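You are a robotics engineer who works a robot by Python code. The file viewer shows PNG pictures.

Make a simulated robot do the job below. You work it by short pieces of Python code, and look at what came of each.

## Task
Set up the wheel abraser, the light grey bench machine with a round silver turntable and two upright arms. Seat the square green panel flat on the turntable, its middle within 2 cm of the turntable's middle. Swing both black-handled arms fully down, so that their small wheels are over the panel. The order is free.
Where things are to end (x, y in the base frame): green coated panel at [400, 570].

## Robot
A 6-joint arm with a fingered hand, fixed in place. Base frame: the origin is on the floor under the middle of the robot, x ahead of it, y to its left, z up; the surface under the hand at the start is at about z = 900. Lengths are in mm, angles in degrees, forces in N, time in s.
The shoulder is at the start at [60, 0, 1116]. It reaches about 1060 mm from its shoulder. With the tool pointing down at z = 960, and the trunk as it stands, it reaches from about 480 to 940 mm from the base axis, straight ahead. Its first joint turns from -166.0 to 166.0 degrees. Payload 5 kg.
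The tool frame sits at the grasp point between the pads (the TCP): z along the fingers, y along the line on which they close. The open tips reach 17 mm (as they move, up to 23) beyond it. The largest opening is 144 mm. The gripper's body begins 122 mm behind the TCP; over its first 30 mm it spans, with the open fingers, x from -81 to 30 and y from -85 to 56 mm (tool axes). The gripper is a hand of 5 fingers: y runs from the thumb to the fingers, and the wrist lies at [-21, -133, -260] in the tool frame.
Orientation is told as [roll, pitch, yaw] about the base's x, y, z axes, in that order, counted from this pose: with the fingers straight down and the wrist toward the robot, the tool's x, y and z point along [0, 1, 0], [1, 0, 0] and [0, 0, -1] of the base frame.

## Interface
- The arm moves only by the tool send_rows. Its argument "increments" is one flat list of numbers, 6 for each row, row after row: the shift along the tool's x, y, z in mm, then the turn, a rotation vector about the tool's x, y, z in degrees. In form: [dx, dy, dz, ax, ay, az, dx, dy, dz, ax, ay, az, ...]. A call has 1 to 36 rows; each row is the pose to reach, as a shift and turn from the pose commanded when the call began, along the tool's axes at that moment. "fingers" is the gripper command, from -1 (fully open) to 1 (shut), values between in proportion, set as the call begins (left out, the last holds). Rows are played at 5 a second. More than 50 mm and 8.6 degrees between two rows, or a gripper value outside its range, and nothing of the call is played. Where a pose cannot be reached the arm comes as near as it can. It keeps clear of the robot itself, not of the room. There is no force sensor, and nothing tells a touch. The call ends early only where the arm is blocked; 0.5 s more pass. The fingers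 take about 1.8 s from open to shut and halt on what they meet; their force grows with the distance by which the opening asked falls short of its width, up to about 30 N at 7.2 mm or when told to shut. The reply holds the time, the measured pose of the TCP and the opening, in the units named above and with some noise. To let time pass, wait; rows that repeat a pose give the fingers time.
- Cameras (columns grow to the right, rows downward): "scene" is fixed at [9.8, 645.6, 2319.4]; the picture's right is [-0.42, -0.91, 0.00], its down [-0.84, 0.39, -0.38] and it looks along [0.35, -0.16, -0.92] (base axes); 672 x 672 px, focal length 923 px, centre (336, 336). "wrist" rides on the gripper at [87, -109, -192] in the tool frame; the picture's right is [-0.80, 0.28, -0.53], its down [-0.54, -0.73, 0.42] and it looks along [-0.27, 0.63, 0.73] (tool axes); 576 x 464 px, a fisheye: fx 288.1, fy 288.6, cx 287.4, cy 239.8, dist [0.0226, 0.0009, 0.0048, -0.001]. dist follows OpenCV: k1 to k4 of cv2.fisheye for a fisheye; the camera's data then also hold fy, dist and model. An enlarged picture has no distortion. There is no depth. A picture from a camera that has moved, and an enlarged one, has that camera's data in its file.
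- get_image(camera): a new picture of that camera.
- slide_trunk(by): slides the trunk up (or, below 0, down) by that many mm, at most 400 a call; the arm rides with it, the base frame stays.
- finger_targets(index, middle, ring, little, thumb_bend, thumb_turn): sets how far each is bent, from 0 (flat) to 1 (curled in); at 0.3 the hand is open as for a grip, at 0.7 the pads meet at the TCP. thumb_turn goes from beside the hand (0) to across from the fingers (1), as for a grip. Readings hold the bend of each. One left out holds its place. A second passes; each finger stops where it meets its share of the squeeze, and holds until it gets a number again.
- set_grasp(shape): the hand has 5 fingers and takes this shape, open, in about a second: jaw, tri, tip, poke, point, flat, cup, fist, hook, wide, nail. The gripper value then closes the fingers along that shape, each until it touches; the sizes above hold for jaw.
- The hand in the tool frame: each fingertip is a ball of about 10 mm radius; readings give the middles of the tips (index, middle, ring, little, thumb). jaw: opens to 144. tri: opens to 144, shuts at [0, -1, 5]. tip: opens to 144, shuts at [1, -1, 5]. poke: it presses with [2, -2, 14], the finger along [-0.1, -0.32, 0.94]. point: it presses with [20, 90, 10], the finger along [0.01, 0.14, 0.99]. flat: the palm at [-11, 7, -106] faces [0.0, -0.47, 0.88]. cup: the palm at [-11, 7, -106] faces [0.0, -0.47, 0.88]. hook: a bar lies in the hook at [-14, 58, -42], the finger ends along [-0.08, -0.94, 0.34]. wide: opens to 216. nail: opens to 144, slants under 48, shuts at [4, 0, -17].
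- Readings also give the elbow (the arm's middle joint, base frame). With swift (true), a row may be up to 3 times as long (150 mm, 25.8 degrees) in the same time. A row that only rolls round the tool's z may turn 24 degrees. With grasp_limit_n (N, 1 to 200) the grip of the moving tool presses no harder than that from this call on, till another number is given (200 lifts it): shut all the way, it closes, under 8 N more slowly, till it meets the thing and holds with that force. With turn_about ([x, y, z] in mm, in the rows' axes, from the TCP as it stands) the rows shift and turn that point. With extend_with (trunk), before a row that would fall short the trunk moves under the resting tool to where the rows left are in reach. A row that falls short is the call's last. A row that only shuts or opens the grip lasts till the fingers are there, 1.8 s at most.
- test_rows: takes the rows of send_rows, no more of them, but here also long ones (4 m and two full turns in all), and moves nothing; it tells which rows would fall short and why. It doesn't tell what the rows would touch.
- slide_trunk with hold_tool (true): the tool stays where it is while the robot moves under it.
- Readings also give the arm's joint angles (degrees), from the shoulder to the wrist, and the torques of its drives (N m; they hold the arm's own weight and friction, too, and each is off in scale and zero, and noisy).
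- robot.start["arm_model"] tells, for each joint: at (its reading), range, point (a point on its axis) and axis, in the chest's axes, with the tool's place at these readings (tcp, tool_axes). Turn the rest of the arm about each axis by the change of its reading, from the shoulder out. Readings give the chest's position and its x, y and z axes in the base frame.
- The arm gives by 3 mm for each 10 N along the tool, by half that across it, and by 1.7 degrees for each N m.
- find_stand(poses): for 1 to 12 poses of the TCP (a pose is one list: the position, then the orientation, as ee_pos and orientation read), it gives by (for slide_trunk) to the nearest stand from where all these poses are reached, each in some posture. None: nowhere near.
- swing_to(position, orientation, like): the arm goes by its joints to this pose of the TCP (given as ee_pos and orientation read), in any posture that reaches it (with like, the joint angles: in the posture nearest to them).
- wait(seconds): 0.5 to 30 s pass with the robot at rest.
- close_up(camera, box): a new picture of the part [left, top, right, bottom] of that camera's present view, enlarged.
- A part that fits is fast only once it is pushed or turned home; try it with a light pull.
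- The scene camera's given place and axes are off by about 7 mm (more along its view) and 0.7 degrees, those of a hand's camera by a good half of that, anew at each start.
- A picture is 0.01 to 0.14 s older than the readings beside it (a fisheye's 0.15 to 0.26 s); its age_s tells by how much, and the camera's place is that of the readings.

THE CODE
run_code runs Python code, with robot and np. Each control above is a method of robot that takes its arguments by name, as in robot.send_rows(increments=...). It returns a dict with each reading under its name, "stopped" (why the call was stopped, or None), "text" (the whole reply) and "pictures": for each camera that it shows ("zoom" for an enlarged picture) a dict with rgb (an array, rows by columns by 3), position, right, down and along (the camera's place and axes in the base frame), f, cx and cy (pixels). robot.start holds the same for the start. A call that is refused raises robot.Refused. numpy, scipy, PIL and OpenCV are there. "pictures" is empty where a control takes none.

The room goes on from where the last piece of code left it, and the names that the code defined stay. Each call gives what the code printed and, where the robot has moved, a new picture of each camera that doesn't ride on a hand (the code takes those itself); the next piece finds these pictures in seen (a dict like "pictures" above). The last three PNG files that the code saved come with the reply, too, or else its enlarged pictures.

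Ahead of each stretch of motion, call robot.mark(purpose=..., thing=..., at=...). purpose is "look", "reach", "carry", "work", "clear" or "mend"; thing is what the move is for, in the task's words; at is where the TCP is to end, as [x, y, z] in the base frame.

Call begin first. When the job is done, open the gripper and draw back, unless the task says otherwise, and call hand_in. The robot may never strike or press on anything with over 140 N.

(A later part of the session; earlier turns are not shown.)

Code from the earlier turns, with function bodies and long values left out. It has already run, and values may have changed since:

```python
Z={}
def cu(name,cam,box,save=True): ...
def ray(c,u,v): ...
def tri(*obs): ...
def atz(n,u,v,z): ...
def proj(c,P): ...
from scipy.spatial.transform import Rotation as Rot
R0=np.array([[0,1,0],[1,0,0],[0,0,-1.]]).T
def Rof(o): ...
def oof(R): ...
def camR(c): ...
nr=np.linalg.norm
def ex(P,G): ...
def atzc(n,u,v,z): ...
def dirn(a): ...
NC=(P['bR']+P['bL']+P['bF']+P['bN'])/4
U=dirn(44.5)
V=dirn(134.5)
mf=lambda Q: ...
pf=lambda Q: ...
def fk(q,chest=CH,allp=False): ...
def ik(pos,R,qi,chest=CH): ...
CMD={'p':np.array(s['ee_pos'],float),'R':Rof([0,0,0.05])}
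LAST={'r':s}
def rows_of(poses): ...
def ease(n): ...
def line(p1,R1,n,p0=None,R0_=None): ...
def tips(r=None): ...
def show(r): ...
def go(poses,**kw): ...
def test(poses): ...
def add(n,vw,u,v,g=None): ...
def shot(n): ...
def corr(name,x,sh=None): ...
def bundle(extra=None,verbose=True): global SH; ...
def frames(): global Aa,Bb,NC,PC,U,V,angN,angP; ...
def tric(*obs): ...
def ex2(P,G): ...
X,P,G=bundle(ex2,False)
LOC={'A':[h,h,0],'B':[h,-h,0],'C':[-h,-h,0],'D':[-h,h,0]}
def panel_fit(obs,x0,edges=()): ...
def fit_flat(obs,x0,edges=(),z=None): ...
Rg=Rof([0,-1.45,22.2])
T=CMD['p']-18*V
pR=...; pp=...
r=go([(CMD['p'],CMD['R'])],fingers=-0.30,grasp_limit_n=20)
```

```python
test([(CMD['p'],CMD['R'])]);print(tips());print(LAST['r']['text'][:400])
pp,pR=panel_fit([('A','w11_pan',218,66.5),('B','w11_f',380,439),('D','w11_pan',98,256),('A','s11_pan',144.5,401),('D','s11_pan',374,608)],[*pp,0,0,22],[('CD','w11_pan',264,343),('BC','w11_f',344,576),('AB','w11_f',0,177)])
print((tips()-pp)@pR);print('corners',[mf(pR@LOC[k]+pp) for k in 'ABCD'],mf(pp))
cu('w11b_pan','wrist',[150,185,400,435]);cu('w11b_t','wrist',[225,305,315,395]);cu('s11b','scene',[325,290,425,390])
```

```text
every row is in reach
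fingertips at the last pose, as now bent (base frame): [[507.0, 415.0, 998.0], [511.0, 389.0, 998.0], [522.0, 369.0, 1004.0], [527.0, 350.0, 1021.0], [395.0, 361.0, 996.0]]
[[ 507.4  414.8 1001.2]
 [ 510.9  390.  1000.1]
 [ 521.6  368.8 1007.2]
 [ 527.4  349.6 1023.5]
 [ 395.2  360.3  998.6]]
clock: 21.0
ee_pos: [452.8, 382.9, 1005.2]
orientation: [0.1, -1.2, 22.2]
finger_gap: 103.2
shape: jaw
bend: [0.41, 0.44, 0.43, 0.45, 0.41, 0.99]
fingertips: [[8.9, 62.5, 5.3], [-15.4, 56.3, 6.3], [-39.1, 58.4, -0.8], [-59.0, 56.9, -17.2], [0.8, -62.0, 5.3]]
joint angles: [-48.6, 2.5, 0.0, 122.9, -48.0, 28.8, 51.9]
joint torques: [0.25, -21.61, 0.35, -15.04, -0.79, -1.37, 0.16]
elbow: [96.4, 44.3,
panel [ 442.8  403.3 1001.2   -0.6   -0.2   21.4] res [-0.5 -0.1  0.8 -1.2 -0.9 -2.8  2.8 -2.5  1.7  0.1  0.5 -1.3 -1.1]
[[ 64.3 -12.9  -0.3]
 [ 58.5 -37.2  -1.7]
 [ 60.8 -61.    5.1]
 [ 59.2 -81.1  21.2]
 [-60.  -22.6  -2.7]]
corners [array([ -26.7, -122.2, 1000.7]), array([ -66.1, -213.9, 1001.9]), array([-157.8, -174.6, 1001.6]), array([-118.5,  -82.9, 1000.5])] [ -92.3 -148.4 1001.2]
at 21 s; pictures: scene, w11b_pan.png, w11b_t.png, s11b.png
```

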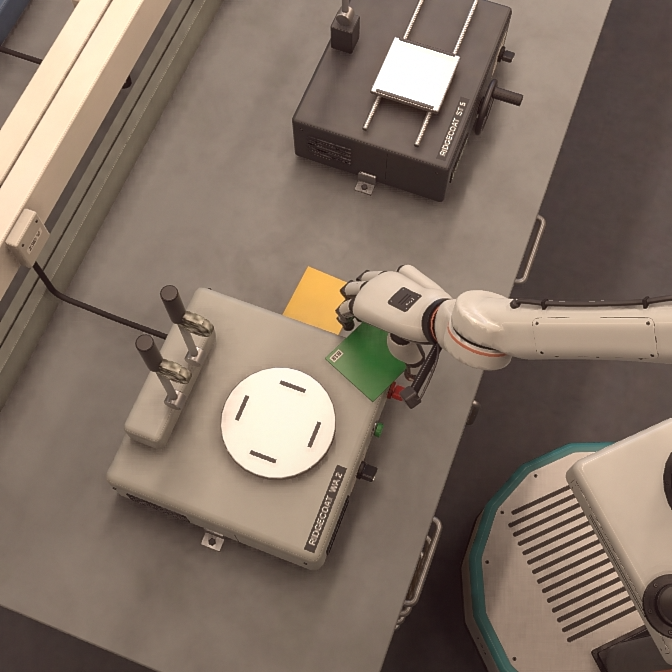

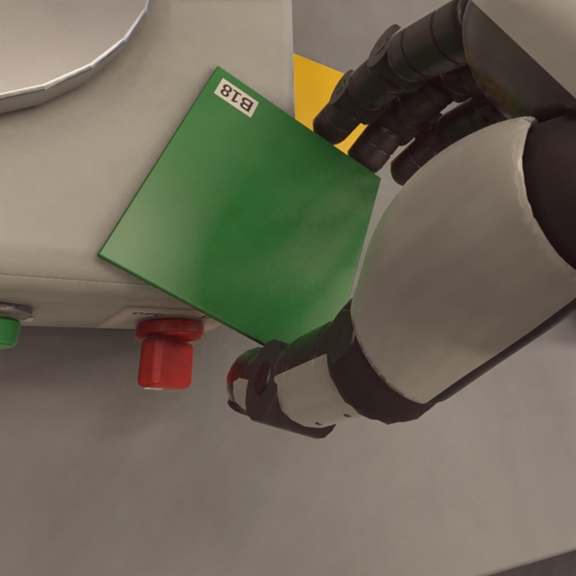

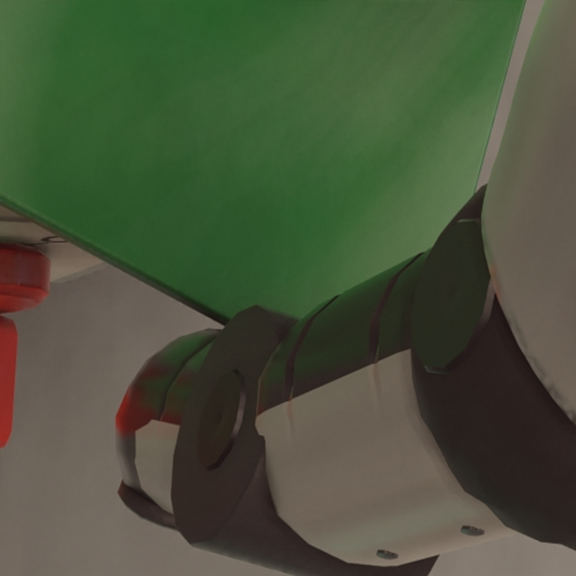

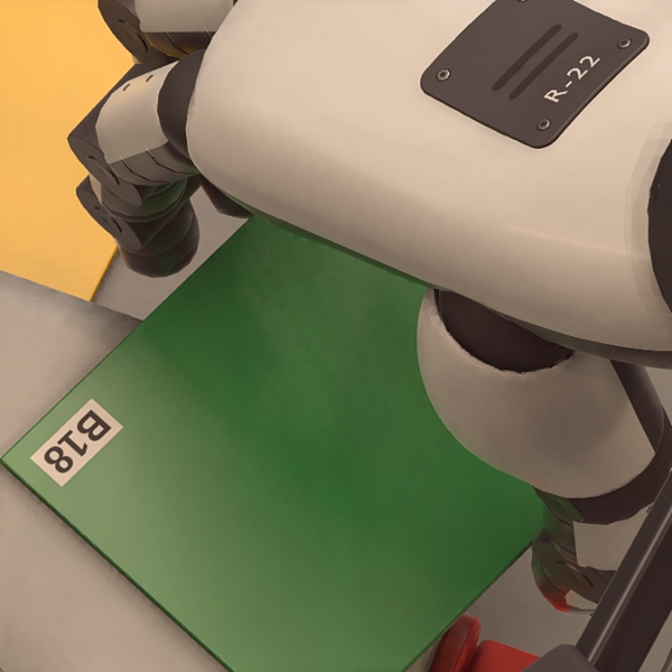

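```python
Rg=Rof([-4,-1.2,21.6]);T=CMD['p']+[0,0,-1.9]
robot.mark(purpose='mend',thing='green coated panel',at=[float(v) for v in T])
r=go(line(T,Rg,3),fingers=-0.48);print((tips()-pp)@pR);print([mf(t) for t in tips()])
```

```text
stopped None
clock 22.1
ee_pos [452.7, 381.5, 1002.0]
orientation [-3.8, -1.2, 21.8]
finger_gap 103.4
bend [0.42, 0.43, 0.43, 0.45, 0.4, 0.99]
fingertips [[8.5, 61.0, 6.1], [-15.7, 57.5, 5.8], [-39.5, 59.9, -0.5], [-58.2, 58.4, -16.6], [1.3, -63.1, 5.0]]
joint angles [-50.9, 3.8, 0.0, 121.7, -54.2, 33.7, 54.9]
joint torques [0.12, -21.89, 0.35, -14.73, -0.95, -1.09, 0.18]
cmd [ 452.   383.8 1001.8] [-4.  -1.2 21.6]
[[ 62.3 -15.4  -4.9]
 [ 58.9 -39.5  -3.3]
 [ 61.3 -62.9   4.3]
 [ 59.6 -80.7  21.4]
 [-61.7 -23.2  -5.7]]
[array([ -41.1, -187.2,  996.6]), array([ -53.7, -208. ,  998.5]), array([ -60.7, -230.4, 1006.4]), array([ -69.3, -245.9, 1023.6]), array([-158.2, -145.5,  995.6])]
at 22 s; pictures: scene
```

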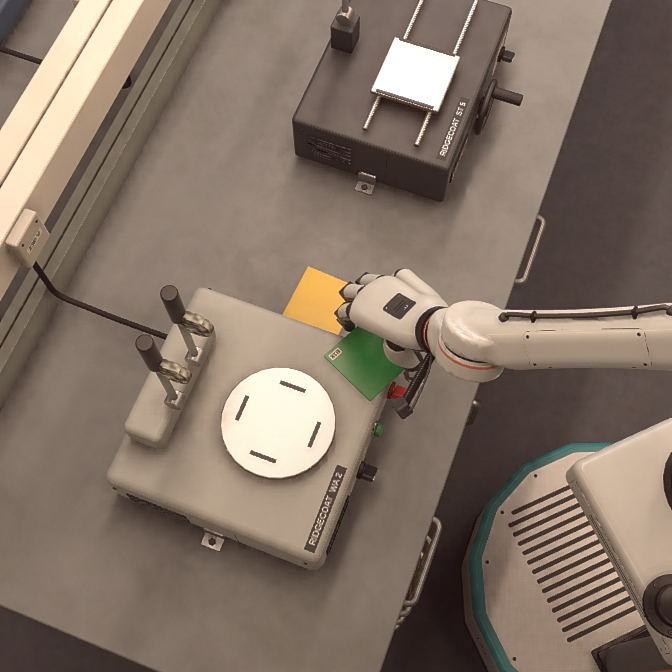

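```python
r=go([(CMD['p'],CMD['R'])]*3,fingers=-0.18,grasp_limit_n=18);print((tips()-pp)@pR)
Z['w12']=robot.get_image(camera='wrist')['pictures']['wrist']
cu('w12_pan','wrist',[150,185,400,435]);cu('w12_f','wrist',[260,205,350,295]);cu('s12_pan','scene',[295,275,435,415])
```

```text
stopped None
clock 23.8
ee_pos [452.8, 381.5, 1001.7]
orientation [-3.8, -1.2, 21.8]
finger_gap 77.0
bend [0.47, 0.51, 0.52, 0.52, 0.48, 1.0]
fingertips [[9.6, 51.0, 5.0], [-16.0, 45.1, 5.4], [-38.5, 43.0, 0.0], [-59.5, 46.7, -17.2], [-0.1, -50.4, 4.2]]
joint angles [-50.9, 3.8, 0.0, 121.7, -54.4, 33.6, 55.2]
joint torques [-0.09, -22.91, 0.22, -15.15, -1.18, -1.09, 0.21]
cmd [ 452.   383.8 1001.8] [-4.  -1.2 21.6]
[[ 52.4 -14.3  -4.3]
 [ 46.6 -39.9  -3.4]
 [ 44.5 -62.1   3.2]
 [ 48.  -82.1  21.5]
 [-49.  -24.5  -4.9]]
at 24 s; pictures: scene, w12_pan.png, w12_f.png, s12_pan.png
```

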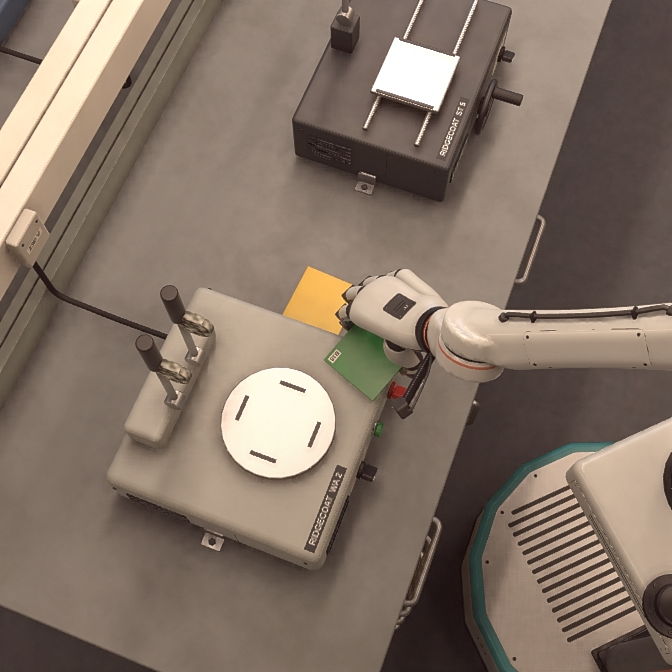

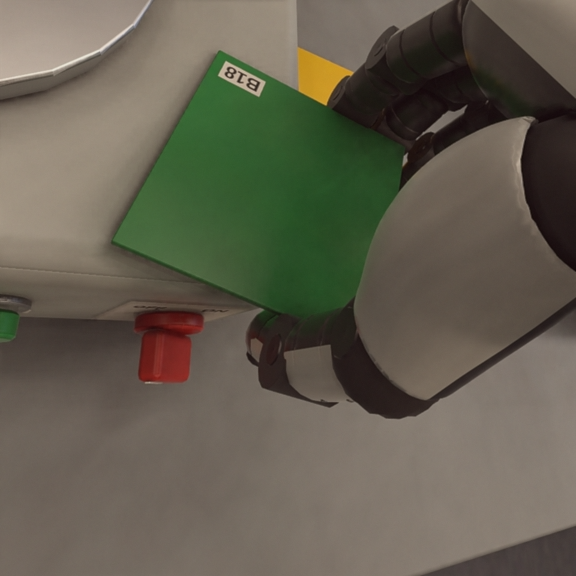

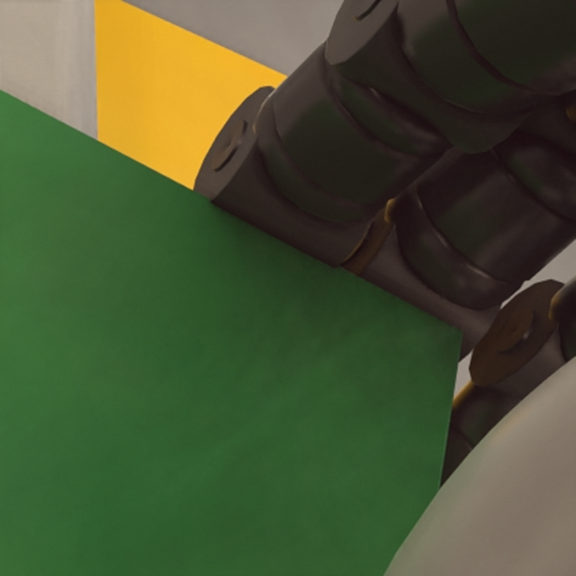

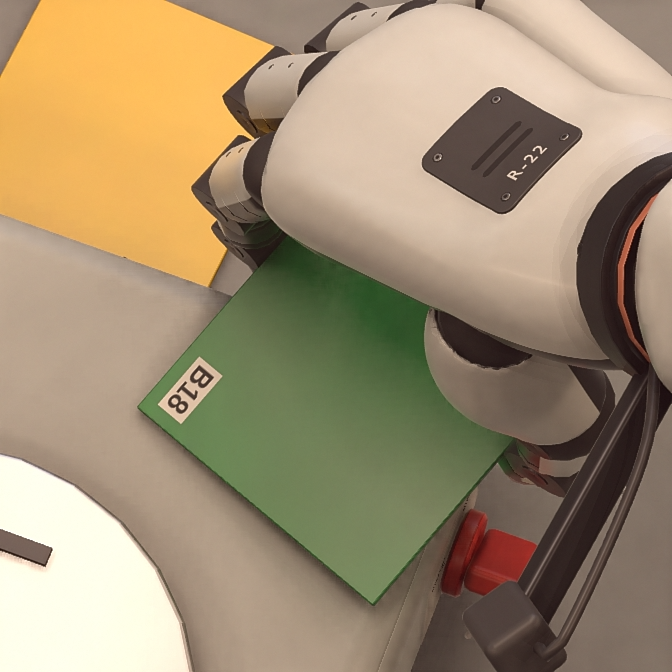

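```python
pp,pR=panel_fit([('A','w12_pan',220,50.5),('B','w12_f',462,327),('D','w12_pan',112,241),('A','s12_pan',138,407),('D','s12_pan',375,602)],[*pp,-10,0,22],[('CD','w12_pan',274,311),('BC','w12_f',441,486),('AB','w12_f',0,90),('AB','s12_pan',288,236),('CD','s12_pan',512,438)])
print((tips()-pp)@pR);print('corners',[mf(pR@LOC[k]+pp) for k in 'ABCD'],mf(pp))
test([(CMD['p'],CMD['R'])])
cu('w12_t','wrist',[225,290,335,400]);cu('w12_ff','wrist',[280,215,350,285])
```

```text
panel [ 442.6  407.9 1018.1  -12.     4.1   23.5] res [-2.  -0.9  0.4  1.2 -0.3  0.4  0.3  0.5  0.   0.3 -1.2  0.1  0.1  3.1  0.8]
[[ 51.5 -16.5 -21.2]
 [ 44.8 -41.5 -25.8]
 [ 41.4 -64.4 -23.9]
 [ 42.8 -87.8  -9.6]
 [-49.8 -21.4 -30.4]]
corners [array([ -25.7, -117.2, 1004.2]), array([ -59.7, -208.7, 1024.8]), array([-152.5, -172.7, 1032. ]), array([-118.5,  -81.2, 1011.3])] [ -89.1 -145.  1018.1]
every row is in reach
fingertips at the last pose, as now bent (base frame): [[497.0, 410.0, 996.0], [500.0, 384.0, 998.0], [507.0, 363.0, 1004.0], [517.0, 345.0, 1023.0], [406.0, 364.0, 996.0]]
at 24 s; pictures: scene, w12_t.png, w12_ff.png
```

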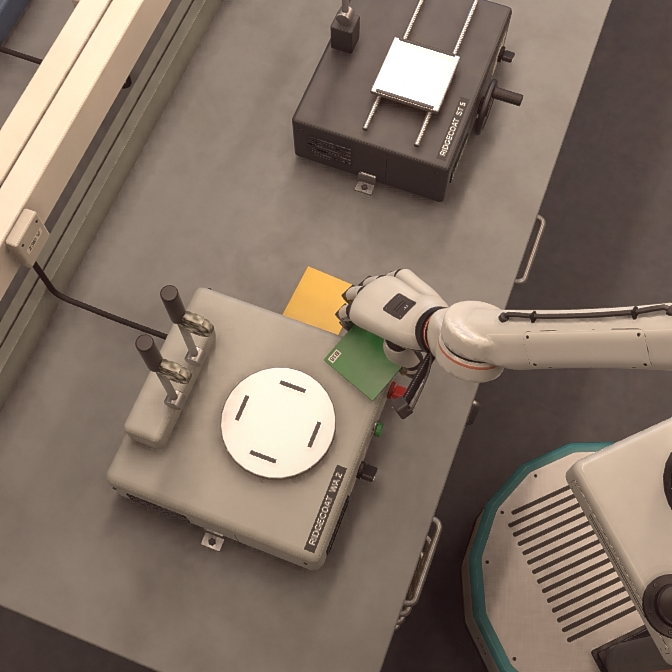

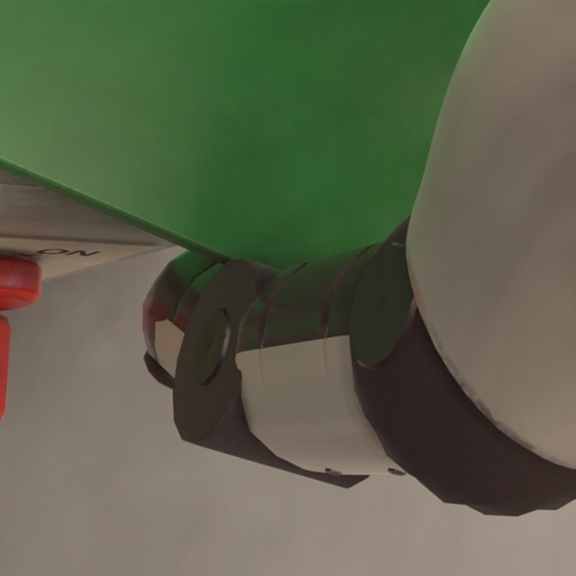

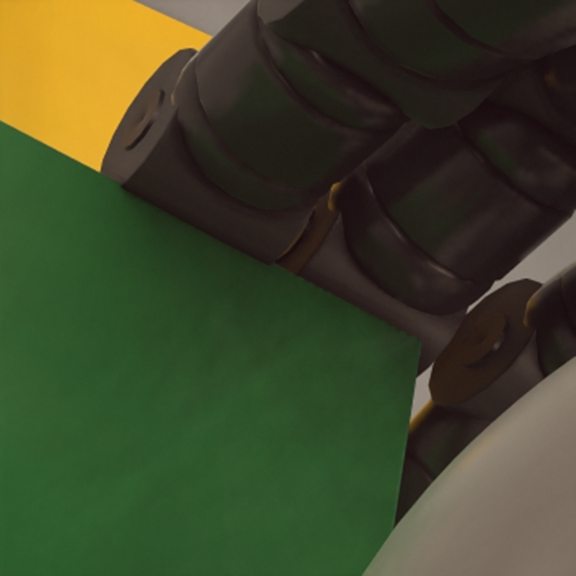

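```python
def inhand(pp,pR,r=None):
    r=r or LAST['r'];Rt=Rof(r['orientation']);return Rt.T@(pp-np.array(r['ee_pos'])),Rt.T@pR
ih0=inhand(pp,pR)
robot.mark(purpose='carry',thing='green coated panel',at=[float(v) for v in NC-35*V+[0,0,15]])
r=go(line(CMD['p']+[0,0,15],CMD['R'],3))
Z['w13']=robot.get_image(camera='wrist')['pictures']['wrist']
cu('w13_pan','wrist',[150,185,400,435]);cu('w13_f','wrist',[260,205,350,295]);cu('s13_pan','scene',[295,275,435,415])
```

```text
stopped None
clock 24.9
ee_pos [455.1, 382.5, 1015.4]
orientation [-3.8, -1.4, 21.8]
finger_gap 79.3
bend [0.48, 0.49, 0.52, 0.52, 0.48, 1.0]
fingertips [[9.6, 51.0, 5.0], [-15.9, 47.2, 4.8], [-38.5, 43.0, 0.0], [-59.5, 46.7, -17.2], [-0.4, -52.6, 3.9]]
joint angles [-50.8, 2.8, 0.0, 120.5, -52.1, 35.3, 51.5]
joint torques [0.48, -22.14, 0.74, -15.95, -1.05, -1.17, 0.17]
cmd [ 452.   383.8 1016.8] [-4.  -1.2 21.6]
at 25 s; pictures: scene, w13_pan.png, w13_f.png, s13_pan.png
```

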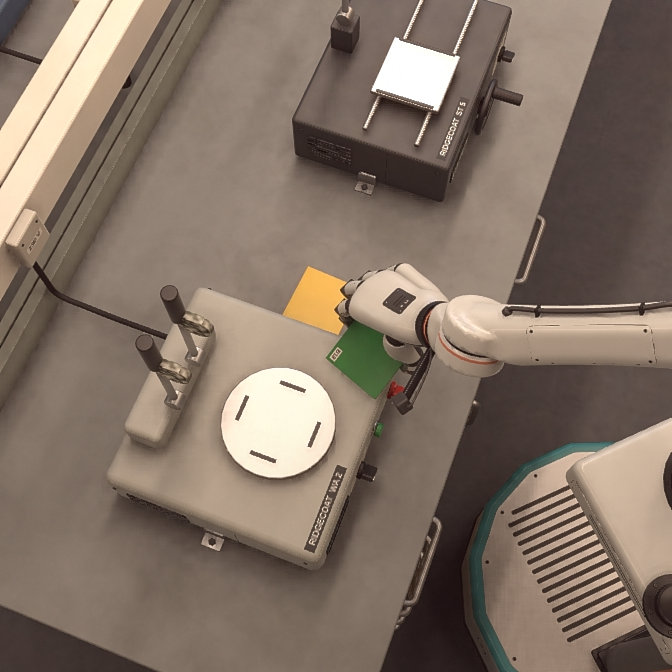

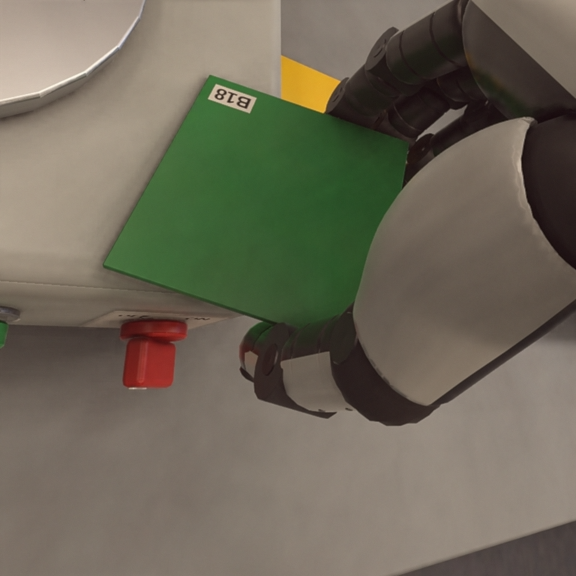

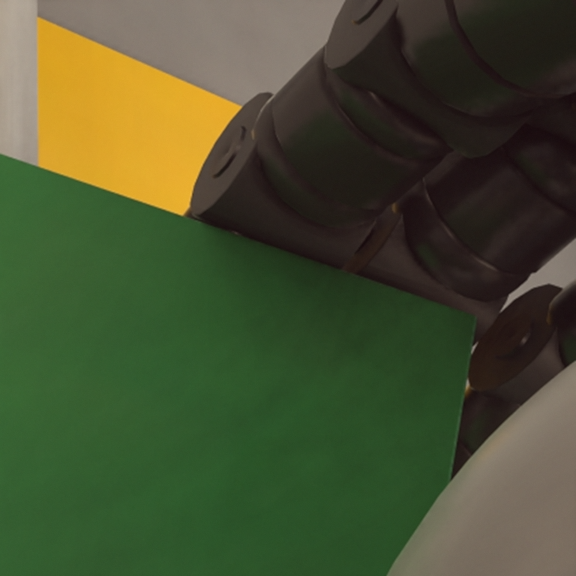

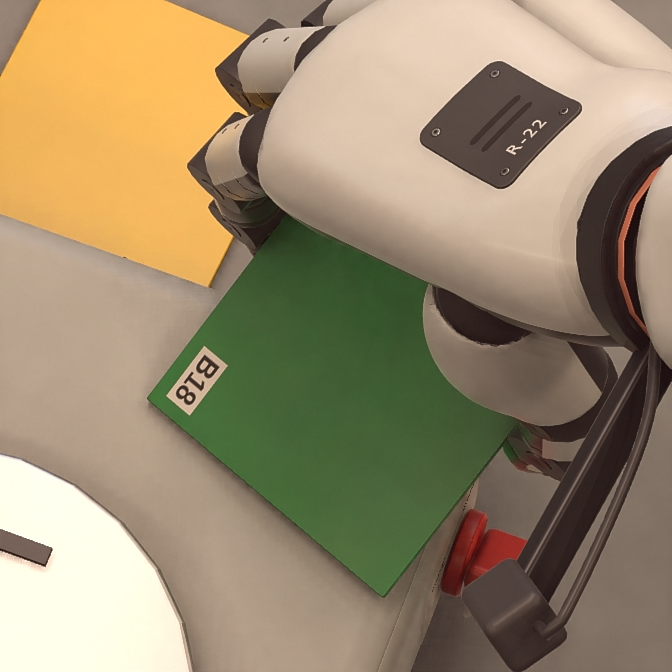

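```python
pp,pR=panel_fit([('A','w13_pan',209.5,74.5),('B','w13_f',476,316),('D','w13_pan',103.5,264.5),('A','s13_pan',147.5,398),('D','s13_pan',385,596)],[*pp,-20,0,22],[('CD','w13_pan',274,321),('BC','w13_f',451,480),('AB','w13_f',0,155),('AB','s13_pan',284,215),('CD','s13_pan',516,424)])
print((tips()-pp)@pR);print('corners',[mf(pR@LOC[k]+pp) for k in 'ABCD'],mf(pp));print(inhand(pp,pR)[0],ih0[0])
print('corners in tool',[Rof(LAST['r']['orientation']).T@(pR@LOC[k]+pp-LAST['r']['ee_pos']) for k in 'ABCD'])
test([(CMD['p'],CMD['R'])])
```

```text
panel [ 443.7  405.7 1024.4  -25.3    2.6   23. ] res [ 1.1  0.3 -0.2 -1.3  0.7 -2.1  4.5 -2.   1.4 -1.4 -1.7 -2.3  1.4 -4.1  2.1]
[[ 53.3 -11.2 -17.5]
 [ 48.9 -34.8 -26.9]
 [ 43.8 -57.3 -30.9]
 [ 45.8 -83.3 -22.5]
 [-50.4 -15.9 -25.7]]
corners [array([ -27.8, -123.5, 1000.8]), array([ -59.4, -208. , 1043.5]), array([-152.1, -171.1, 1048. ]), array([-120.5,  -86.6, 1005.3])] [ -89.9 -147.3 1024.4]
[ 25.1  -1.7 -10.8] [ 27.2   0.7 -18.2]
corners in tool [array([72.7, 45.6, 10.9]), array([-20.1,  50.4, -25.6]), array([-22.5, -49.1, -32.4]), array([ 70.2, -53.9,   4.1])]
every row is in reach
fingertips at the last pose, as now bent (base frame): [[497.0, 410.0, 1011.0], [502.0, 385.0, 1013.0], [507.0, 363.0, 1019.0], [516.0, 345.0, 1038.0], [403.0, 363.0, 1011.0]]
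at 25 s; pictures: scene
```

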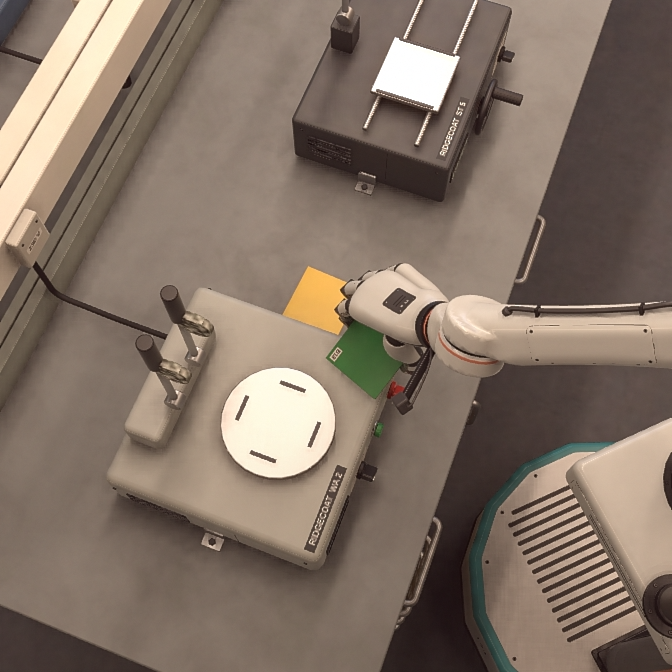

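```python
def plane(n,p1,p2):
    o,d1=ray(corr(n,X),*p1);_,d2=ray(corr(n,X),*p2);nn=np.cross(d1,d2);return nn/nr(nn),o
def seam(obs,axis):
    A=[];b=[]
    for n,u,v in obs:
        o,d=ray(corr(n,X),u,v);nn=np.cross(d,axis);nn/=nr(nn);W=np.cross(axis,[0,0,1])
        A.append([nn@W,nn[2]]);b.append(nn@(o-NC*[1,1,0]))
    x=np.linalg.lstsq(np.array(A),np.array(b),rcond=None)[0];return x,np.array(A)@x-b
print('front seam u,z',seam([('w1_pan',0,298),('w1_pan',70,316),('w3_l',0,370),('w13_pan',0,282),('s_pan6',372,592),('s_pan6',345,665),('w_pan6',10,428),('s_front',200,508)],V))
print('knob top',[mf(tric(*o)[0]) for o in([('w13_pan',148,362),('s13_pan',500,560),('w1_pan',197,462)],)])
print('knob base',[(mf(tric(*o)[0]),tric(*o)[1]) for o in([('w13_pan',155,327),('s13_pan',462,548),('w1_pan',212,412),('s_pan6',467,474)],)])
print('green',[(mf(tric(*o)[0]),tric(*o)[1]) for o in([('w8_pan',38,310),('s_panel',380,622),('w_pan6',111,448)],)])
print('TCP',mf(np.array(LAST['r']['ee_pos'])),[mf(t) for t in tips()])
th=48;yaw=angN-th;Pc=NC-106*U-147*V;Tn=Pc-27*dirn(yaw+90);Tn[2]=1002.5;Rn=Rof([0,-0.8,yaw])
print(Tn,yaw,ik(Tn,Rn,LAST['r']['joint angles']));test(line(Tn,Rn,8))
```

```text
front seam u,z (array([-124.4,  986.2]), array([-0.7, -0.7, -0.4,  1.6,  0.1,  0.4,  0.8, -1.1]))
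knob top [array([-148.1, -122.2,  964.1])]
knob base [(array([-134.7, -122.3,  963. ]), [1.2, 1.3, 0.5, 1.7])]
green [(array([-138.6,  -55.6,  965.8]), [0.3, 0.5, 0.2])]
TCP [ -98.1 -171.8 1015.4] [array([ -47.4, -183.2, 1011. ]), array([ -60.9, -205.1, 1012.8]), array([ -73.5, -223.9, 1019. ]), array([ -78.2, -243.4, 1037.6]), array([-146.8, -152. , 1010.3])]
[ 430.5  367.7 1002.5] -3.3225949797937417 (array([-56.7,   4.4,   0. , 120.9, -62.5,  52.6,  78.7]), np.float64(4.284979068162695e-13))
every row is in reach
fingertips at the last pose, as now bent (base frame): [[482.0, 373.0, 997.0], [477.0, 348.0, 997.0], [472.0, 326.0, 1002.0], [473.0, 304.0, 1019.0], [378.0, 370.0, 997.0]]
at 25 s; pictures: scene
```

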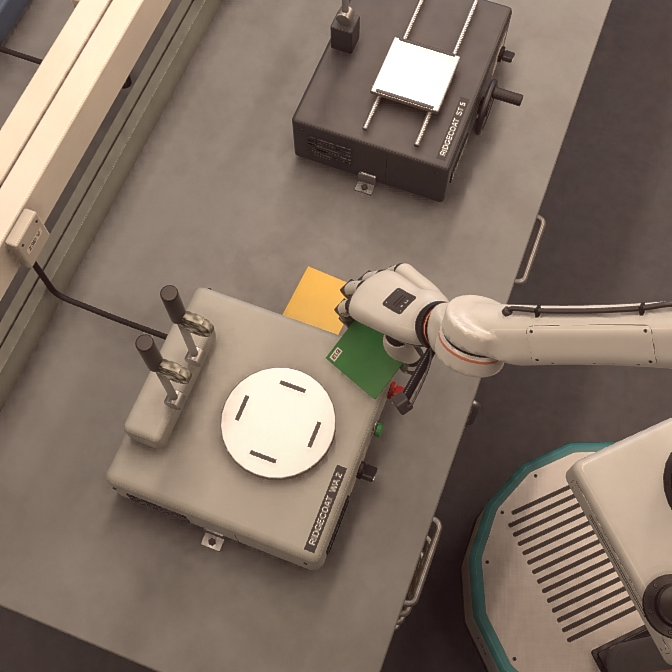

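```python
Pc=NC-100*U-146.5*V;Tn=Pc-27*dirn(yaw+90);Tn[2]=1002.5
robot.mark(purpose='mend',thing='green coated panel',at=[float(v) for v in Tn])
r=go(line(Tn,Rn,8))
Z['w14']=robot.get_image(camera='wrist')['pictures']['wrist']
cu('w14_pan','wrist',[150,185,400,435]);cu('w14_f','wrist',[260,205,350,295]);cu('s14_pan','scene',[305,275,445,415])
```

```text
stopped None
clock 26.7
ee_pos [435.7, 371.2, 1000.9]
orientation [-0.1, -0.6, -3.4]
finger_gap 79.2
bend [0.48, 0.49, 0.52, 0.52, 0.48, 1.0]
fingertips [[9.6, 51.0, 5.0], [-15.9, 47.2, 4.8], [-38.5, 43.0, 0.0], [-59.5, 46.7, -17.2], [-0.2, -53.9, 3.9]]
joint angles [-56.3, 5.2, 0.0, 119.9, -61.9, 52.5, 77.9]
joint torques [0.06, -22.12, 0.51, -15.01, -1.78, -0.38, 0.16]
cmd [ 434.4  372.2 1002.5] [ 0.  -0.8 -3.3]
at 27 s; pictures: scene, w14_pan.png, w14_f.png, s14_pan.png
```

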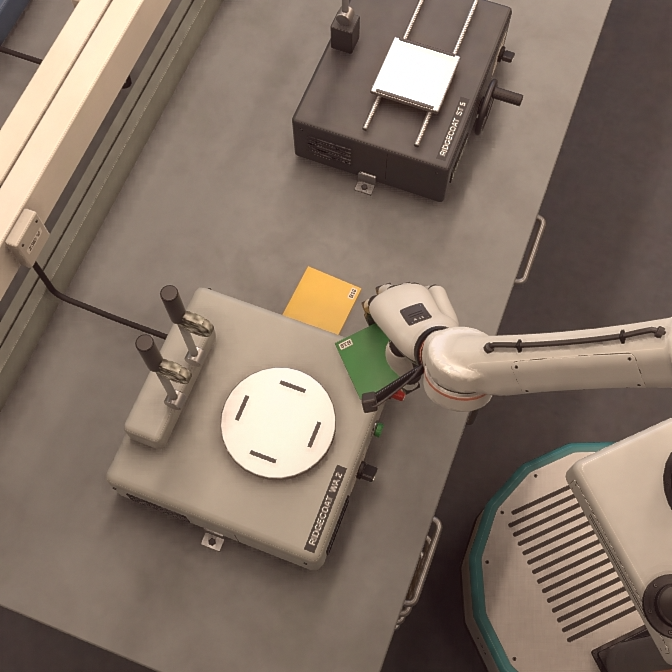

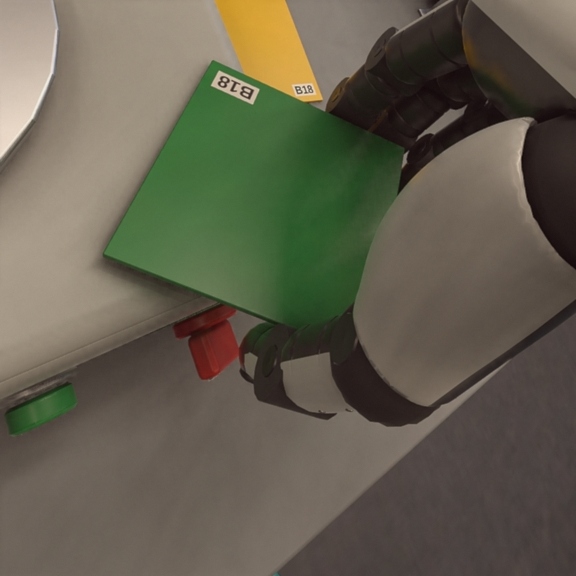

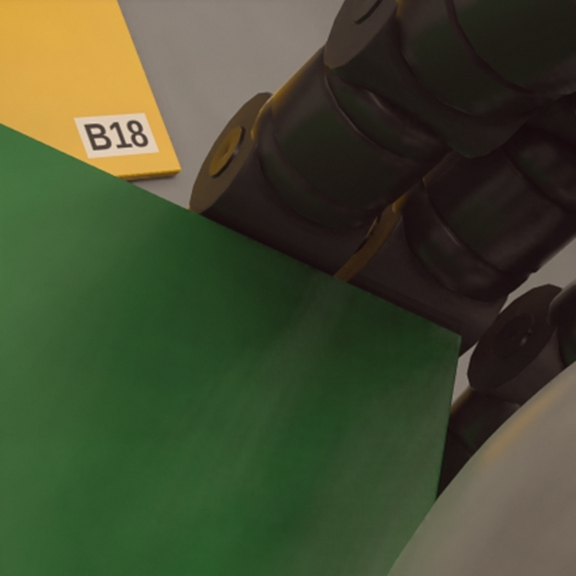

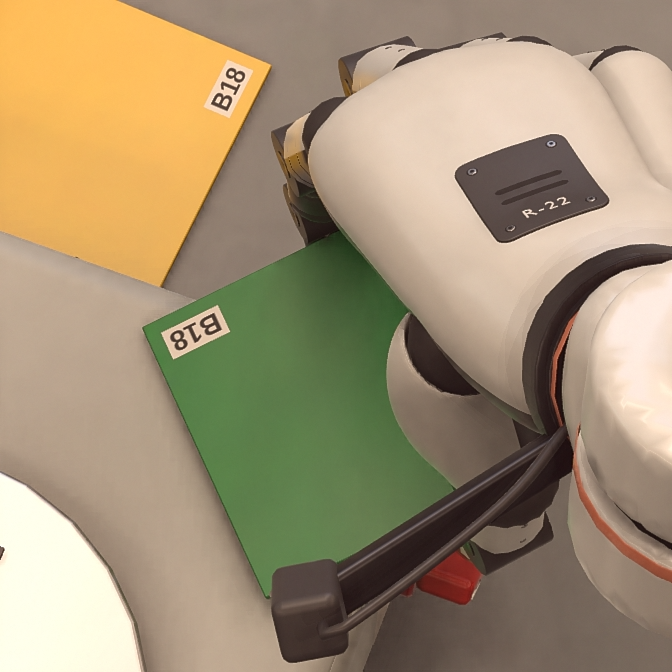

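```python
pp,pR=panel_fit([('A','w14_pan',212,60),('B','w14_f',462,336),('D','w14_pan',103.5,253.5),('A','s14_pan',143,327),('D','s14_pan',267,597)],[*Pc[:2],1015,-12,0,-3],[('CD','w14_pan',274,321),('BC','w14_f',437,495),('AB','w14_f',0,125),('AB','s14_pan',335,233)])
print((tips()-pp)@pR);print('corners',[mf(pR@LOC[k]+pp) for k in 'ABCD'],mf(pp));print(inhand(pp,pR)[0]);print([mf(t) for t in tips()])
```

```text
panel [ 435.9  397.5 1015.8  -12.7    3.5   -1.9] res [ 0.1 -0.1 -0.2 -0.7 -1.9 -0.9  3.4  0.1  1.5 -0.6 -0.3 -0.7  0.7 -1.3]
[[ 53.  -14.1 -19.8]
 [ 48.5 -38.8 -25.4]
 [ 43.4 -61.7 -25.9]
 [ 45.3 -86.1 -13.6]
 [-52.  -19.5 -27.5]]
corners [array([ -32.1, -149.9, 1001.8]), array([-101.8, -217.8, 1023.7]), array([-170.4, -145.5, 1029.8]), array([-100.6,  -77.6, 1007.9])] [-101.2 -147.7 1015.8]
[ 26.2  -1.2 -15. ]
[array([ -78.6, -197.8,  996.4]), array([-100.1, -212. ,  996.6]), array([-119.8, -223.9, 1001.4]), array([-133. , -240.5, 1018.7]), array([-156. , -126.3,  996.4])]
at 27 s; pictures: none, as the robot has not moved
```

```python
r=go(line(CMD['p']+1.5*dirn(yaw+90),CMD['R'],3),fingers=-0.6)
Z['w15']=robot.get_image(camera='wrist')['pictures']['wrist']
cu('w15_pan','wrist',[150,185,400,435]);cu('w15_f','wrist',[260,205,350,295]);cu('s15_pan','scene',[305,275,445,415])
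```

```text
stopped None
clock 28.5
ee_pos [435.1, 373.1, 1001.4]
orientation [-0.2, -0.6, -3.4]
finger_gap 113.7
bend [0.38, 0.38, 0.38, 0.39, 0.39, 0.98]
fingertips [[9.3, 67.2, 5.9], [-15.6, 67.9, 5.1], [-38.7, 68.1, 1.2], [-60.4, 67.9, -20.1], [0.3, -69.1, 4.3]]
joint angles [-56.4, 5.3, 0.0, 119.6, -61.8, 52.8, 77.6]
joint torques [-0.11, -21.56, 0.05, -14.4, -1.72, -0.47, 0.14]
cmd [ 434.5  373.7 1002.5] [ 0.  -0.8 -3.3]
at 29 s; pictures: scene, w15_pan.png, w15_f.png, s15_pan.png
```

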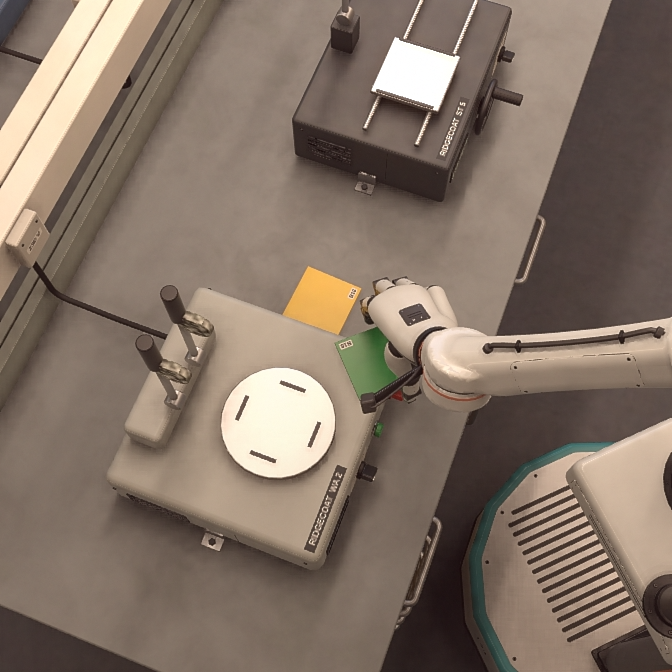

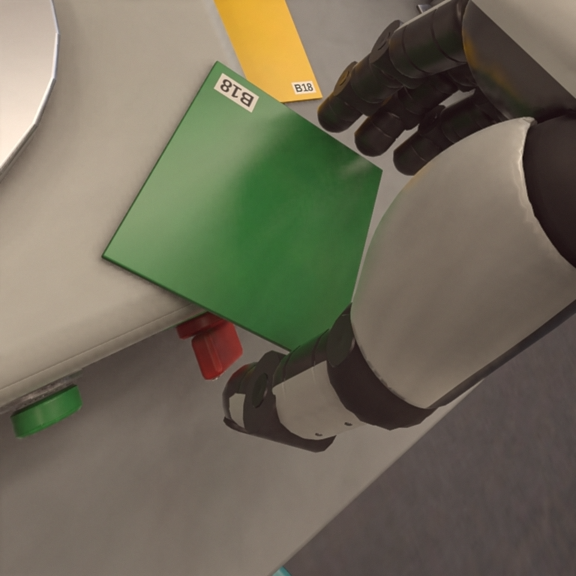

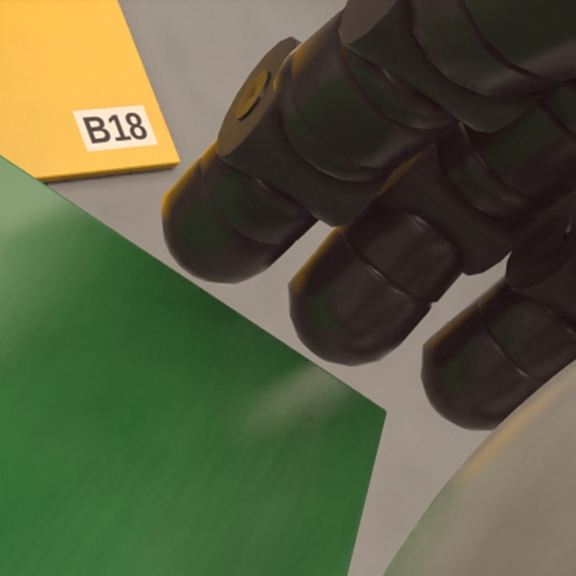

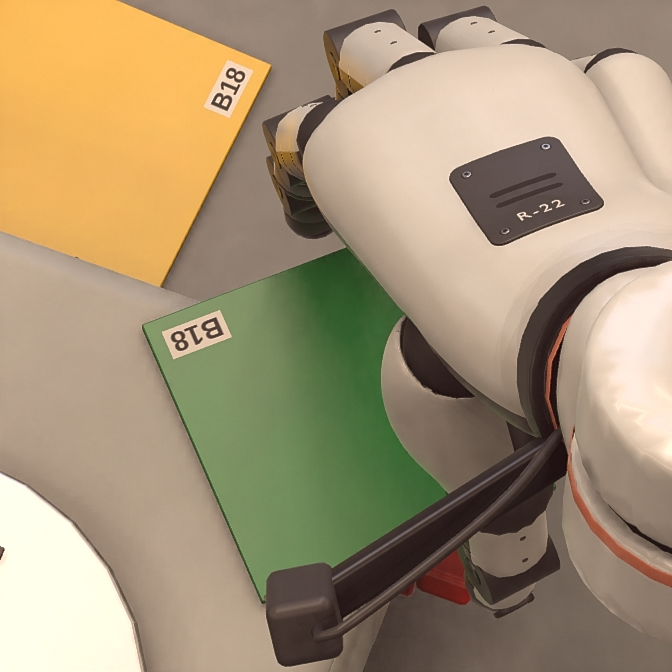

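```python
ob=[('A','w15_pan',217.5,61),('B','w15_f',386.5,411),('D','w15_pan',102.5,256),('A','s15_pan',143,325),('D','s15_pan',263,601)];ed=[('CD','w15_pan',291,350),('BC','w15_f',348,576),('AB','w15_f',0,156),('AB','s15_pan',345,247)]
pp,pR=panel_fit(ob,[*Pc[:2],1003,0,0,-3],ed)
print((tips()-pp)@pR);print('corners',[mf(pR@LOC[k]+pp) for k in 'ABCD'],mf(pp))
pp,py=fit_flat(ob,[*pp,-3],ed);pR=Rot.from_euler('z',py,degrees=True).as_matrix();print(mf(pp));print((tips()-pp)@pR)
for b in(8,9,10,11):print(b,mf(pp+58.5*dirn(py)+b*dirn(py+90)),mf(pp-59.5*dirn(py)+(b-9)*dirn(py+90)))
```

```text
panel [ 435.3  397.  1004.4   -0.3    0.6   -2.3] res [-1.5 -0.7  0.4 -0.6 -1.7 -1.2  1.8 -0.9  1.8 -1.   0.2 -0.5 -0.3 -0.9]
[[ 68.3 -15.9  -7.6]
 [ 68.5 -40.8  -6.9]
 [ 68.2 -63.9  -3. ]
 [ 67.1 -85.6  18.2]
 [-68.2 -22.2  -8.9]]
corners [array([ -31.5, -150. , 1003.6]), array([-104.5, -218.1, 1004.2]), array([-172.6, -145.2, 1005.2]), array([ -99.6,  -77. , 1004.7])] [-102.1 -147.6 1004.4]
panel [ 435.3  396.8 1004.    -2.2] res [-1.  -1.   0.3 -0.2 -1.6 -0.4  2.2 -1.4  2.5 -0.6  1.  -1.4  0.8 -0.8]
[-102.2 -147.7 1004. ]
[[ 68.2 -15.8  -7.8]
 [ 68.3 -40.7  -6.9]
 [ 68.  -63.8  -3. ]
 [ 67.1 -85.4  18.4]
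 [-68.3 -22.   -7.6]]
8 [ -56.3 -185.  1004. ] [-143.5 -105.  1004. ]
9 [ -55.6 -184.3 1004. ] [-142.8 -104.3 1004. ]
10 [ -54.9 -183.6 1004. ] [-142.1 -103.6 1004. ]
11 [ -54.2 -182.9 1004. ] [-141.4 -102.9 1004. ]
at 29 s; pictures: none, as the robot has not moved
```

```python
a_,b_=dirn(py),dirn(py+90)
tl=(tips()-pp)@pR
d=(10.3-tl[0][1])*b_+[0,0,1.0];Rg=Rof([0,-0.8,py])
robot.mark(purpose='mend',thing='green coated panel',at=[float(v) for v in CMD['p']+d])
r=go(line(CMD['p']+d,Rg,4));print((tips()-pp)@pR);print([mf(t) for t in tips()])
```

```text
stopped None
clock 29.7
ee_pos [435.3, 399.4, 1003.6]
orientation [-0.1, -0.8, -2.4]
finger_gap 113.7
bend [0.38, 0.38, 0.38, 0.41, 0.39, 0.98]
fingertips [[9.3, 67.2, 5.9], [-15.6, 67.9, 5.1], [-38.7, 68.1, 1.2], [-59.5, 64.0, -19.3], [0.3, -69.1, 4.3]]
joint angles [-58.2, 8.3, 0.0, 115.9, -62.2, 53.9, 77.8]
joint torques [-0.12, -23.27, 0.35, -13.7, -1.73, -0.54, 0.17]
cmd [ 435.5  399.8 1003.5] [ 0.  -0.8 -2.2]
[[ 67.2  11.7  -5.4]
 [ 67.8 -13.2  -4.5]
 [ 67.9 -36.3  -0.6]
 [ 63.4 -57.1  19.9]
 [-69.1   3.1  -5.7]]
[array([ -47.7, -188.8,  998.6]), array([ -65.5, -206.3,  999.5]), array([ -82.3, -222.1, 1003.4]), array([-100.5, -233. , 1023.9]), array([-147.1,  -95.1,  998.3])]
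at 30 s; pictures: scene
```

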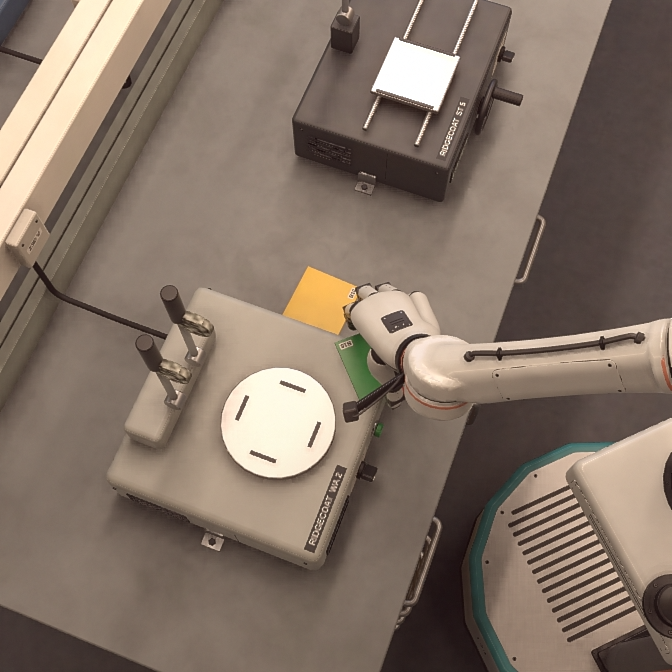

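```python
r=go([(CMD['p'],CMD['R'])]*2,fingers=-0.25,grasp_limit_n=10);print((tips()-pp)@pR)
if r['finger_gap']<101.5:
    robot.mark(purpose='carry',thing='green coated panel',at=[float(v) for v in NC+[0,0,17]])
    r=go(line(CMD['p']+[0,0,15],CMD['R'],3))
Z['w16']=robot.get_image(camera='wrist')['pictures']['wrist']
cu('w16_pan','wrist',[170,205,400,435]);cu('w16_f','wrist',[270,215,360,305]);cu('s16_pan','scene',[305,275,445,415])
```

```text
stopped None
clock 30.9
ee_pos [436.2, 399.8, 1001.8]
orientation [-0.1, -0.8, -2.4]
finger_gap 94.1
bend [0.44, 0.43, 0.44, 0.47, 0.44, 0.99]
fingertips [[7.6, 57.4, 5.2], [-15.7, 58.2, 5.4], [-38.9, 57.8, 0.8], [-59.9, 56.5, -17.4], [-0.2, -57.9, 4.1]]
joint angles [-58.1, 8.3, 0.0, 116.1, -62.2, 53.7, 77.8]
joint torques [0.78, -23.94, 0.6, -15.84, -2.04, -0.64, 0.24]
cmd [ 435.5  399.8 1003.5] [ 0.  -0.8 -2.2]
[[ 58.3  10.4  -6.6]
 [ 59.  -12.9  -6.8]
 [ 58.5 -36.1  -2.1]
 [ 56.8 -57.   16.1]
 [-57.1   3.   -7.1]]
stopped None
clock 32.0
ee_pos [436.5, 399.8, 1017.0]
orientation [-0.2, -1.0, -2.5]
finger_gap 94.0
bend [0.44, 0.43, 0.44, 0.47, 0.44, 0.99]
fingertips [[8.0, 57.0, 4.9], [-15.7, 58.2, 5.4], [-38.9, 57.8, 0.8], [-59.9, 56.5, -17.4], [-0.2, -57.9, 4.1]]
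joint angles [-58.2, 7.0, 0.0, 115.1, -61.3, 55.5, 75.3]
joint torques [-0.15, -24.43, 0.44, -15.03, -1.88, -0.53, 0.15]
cmd [ 435.5  399.8 1018.5] [ 0.  -0.8 -2.2]
at 32 s; pictures: scene, w16_pan.png, w16_f.png, s16_pan.png
```

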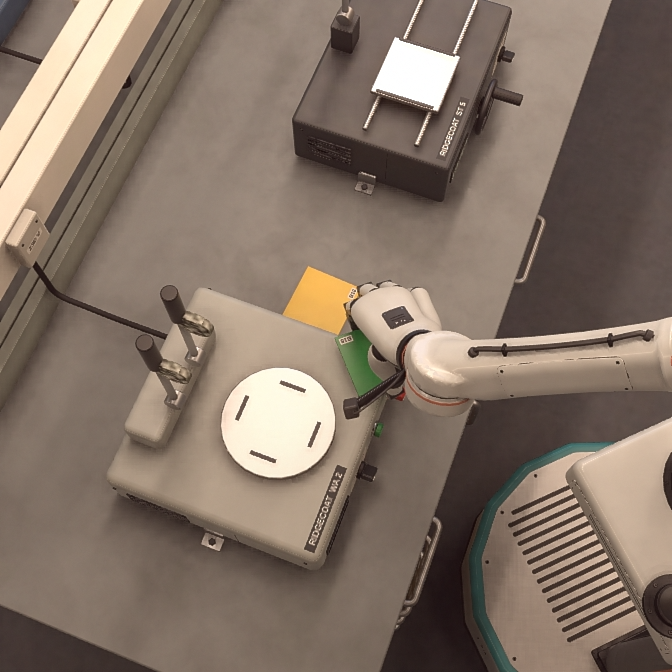

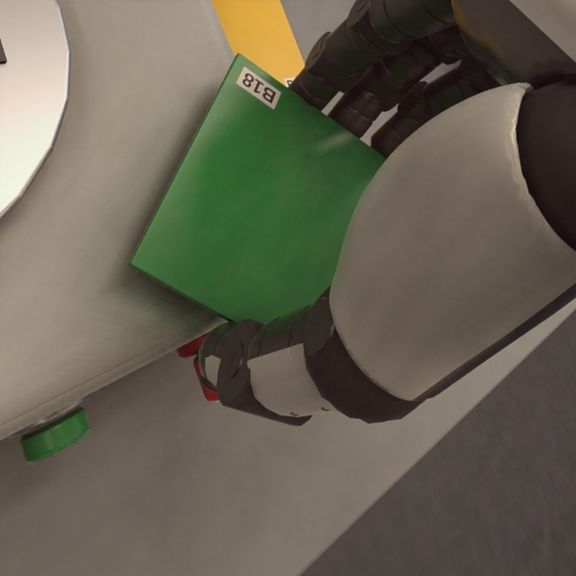

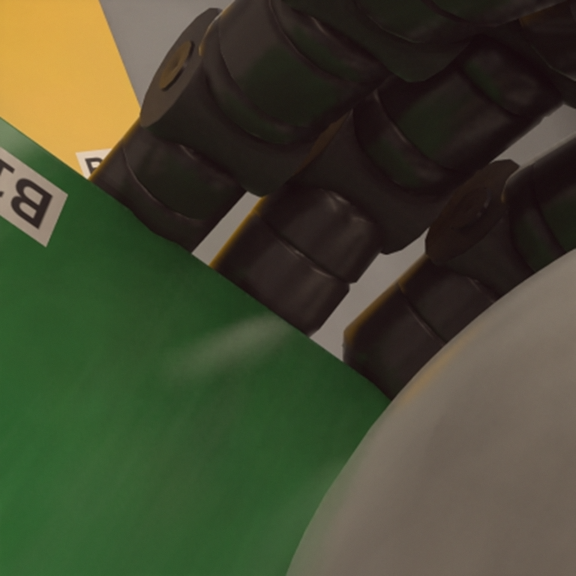

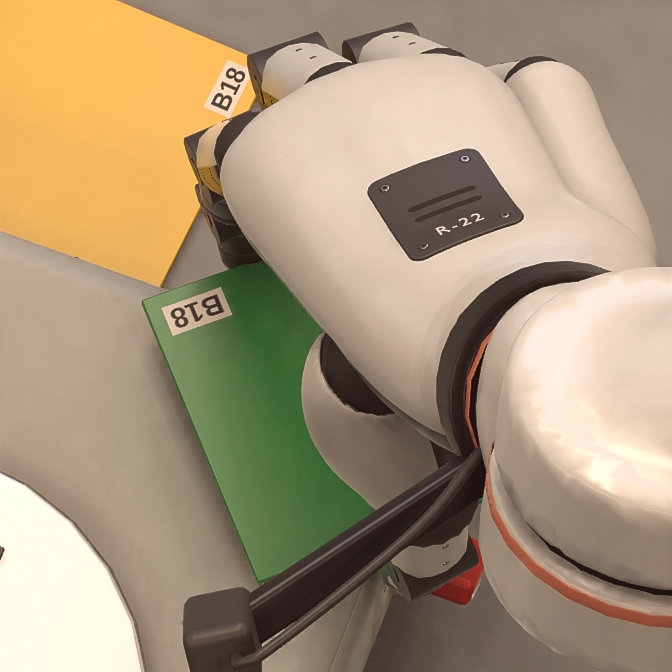

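```python
ob=[('A','w16_pan',238,53),('D','w16_pan',128.5,264.5),('A','s16_pan',141.5,300),('D','s16_pan',259,581)];ed=[('CD','w16_pan',229,319),('AB','w16_f',0,117),('AB','w16_f',391,401),('AB','w16_f',200,258),('AB','s16_pan',225,268),('CD','s16_pan',391,566)][:5]
pp,pR=panel_fit(ob,[*pp[:2],1020,0,0,-3],ed)
print((tips()-pp)@pR);print('corners',[mf(pR@LOC[k]+pp) for k in 'ABCD'],mf(pp))
ih=inhand(pp,pR);print(ih[0],Rot.from_matrix(R0@ih[1]).as_euler('xyz',degrees=True))
print(NC,angN,G['bar'])
Rp=Rof([0,-0.8,angN]);Tp=NC.copy();Tp[2]=1034
print(ik(Tp,Rp,LAST['r']['joint angles']))
```

```text
panel [ 438.1  396.9 1013.9    2.2   -2.3   -2.7] res [-0.3 -1.6 -0.2 -1.5  0.3 -1.2  1.4  1.2 -0.4  0.8  1.3 -2.4 -1.1]
[[ 55.2  10.9  -3.5]
 [ 56.5 -12.8  -3. ]
 [ 56.3 -35.8   2.6]
 [ 55.4 -56.   21.7]
 [-59.6   2.5   0.3]]
corners [array([ -29.7, -152.5, 1017.9]), array([-102.9, -220.2, 1014. ]), array([-170.5, -146.8, 1009.9]), array([ -97.3,  -79.1, 1013.8])] [-100.1 -149.7 1013.9]
[-2.8  1.7  3.2] [ 2.4 -1.3 -0.2]
[ 404.1  573.7 1017.1] 44.67740502020626 1017.1031734495574
(array([-60.5,  18. ,   0. ,  98.5, -29. ,  32.8,  22.6]), np.float64(1.471980453104191e-13))
at 32 s; pictures: none, as the robot has not moved
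```

```python
Tp=NC+2.9*V+0.2*U;Tp[2]=1040
path=line(Tp,Rp,13)
zs=[1024,1034,1043,1048,1050,1050,1050,1050,1049,1047,1044,1041.5,1040]
path=[(np.array([p_[0],p_[1],z]),R_) for (p_,R_),z in zip(path,zs)]
test(path)
robot.mark(purpose='carry',thing='green coated panel',at=[float(Tp[0]),float(Tp[1]),1034.])
r=go(path)
Z['w17']=robot.get_image(camera='wrist')['pictures']['wrist']
cu('w17_pan','wrist',[170,190,400,420]);cu('w17_l','wrist',[190,215,310,335]);cu('s17_pan','scene',[210,350,350,490])
```

```text
every row is in reach
fingertips at the last pose, as now bent (base frame): [[438.0, 621.0, 1035.0], [455.0, 605.0, 1035.0], [471.0, 588.0, 1040.0], [485.0, 572.0, 1057.0], [362.0, 534.0, 1034.0]]
stopped None
clock 35.0
ee_pos [402.7, 574.7, 1039.5]
orientation [-0.1, -0.8, 44.5]
finger_gap 94.0
bend [0.44, 0.43, 0.44, 0.47, 0.44, 0.99]
fingertips [[8.2, 57.4, 5.4], [-15.7, 58.2, 5.4], [-38.9, 57.8, 0.8], [-59.9, 56.5, -17.4], [-0.2, -57.9, 4.1]]
joint angles [-60.7, 17.4, 0.0, 98.4, -29.5, 33.7, 22.8]
joint torques [0.21, -31.21, 0.24, -16.75, -0.73, -2.25, 0.17]
cmd [ 402.2  575.9 1040. ] [-0.  -0.8 44.7]
at 35 s; pictures: scene, w17_pan.png, w17_l.png, s17_pan.png
```

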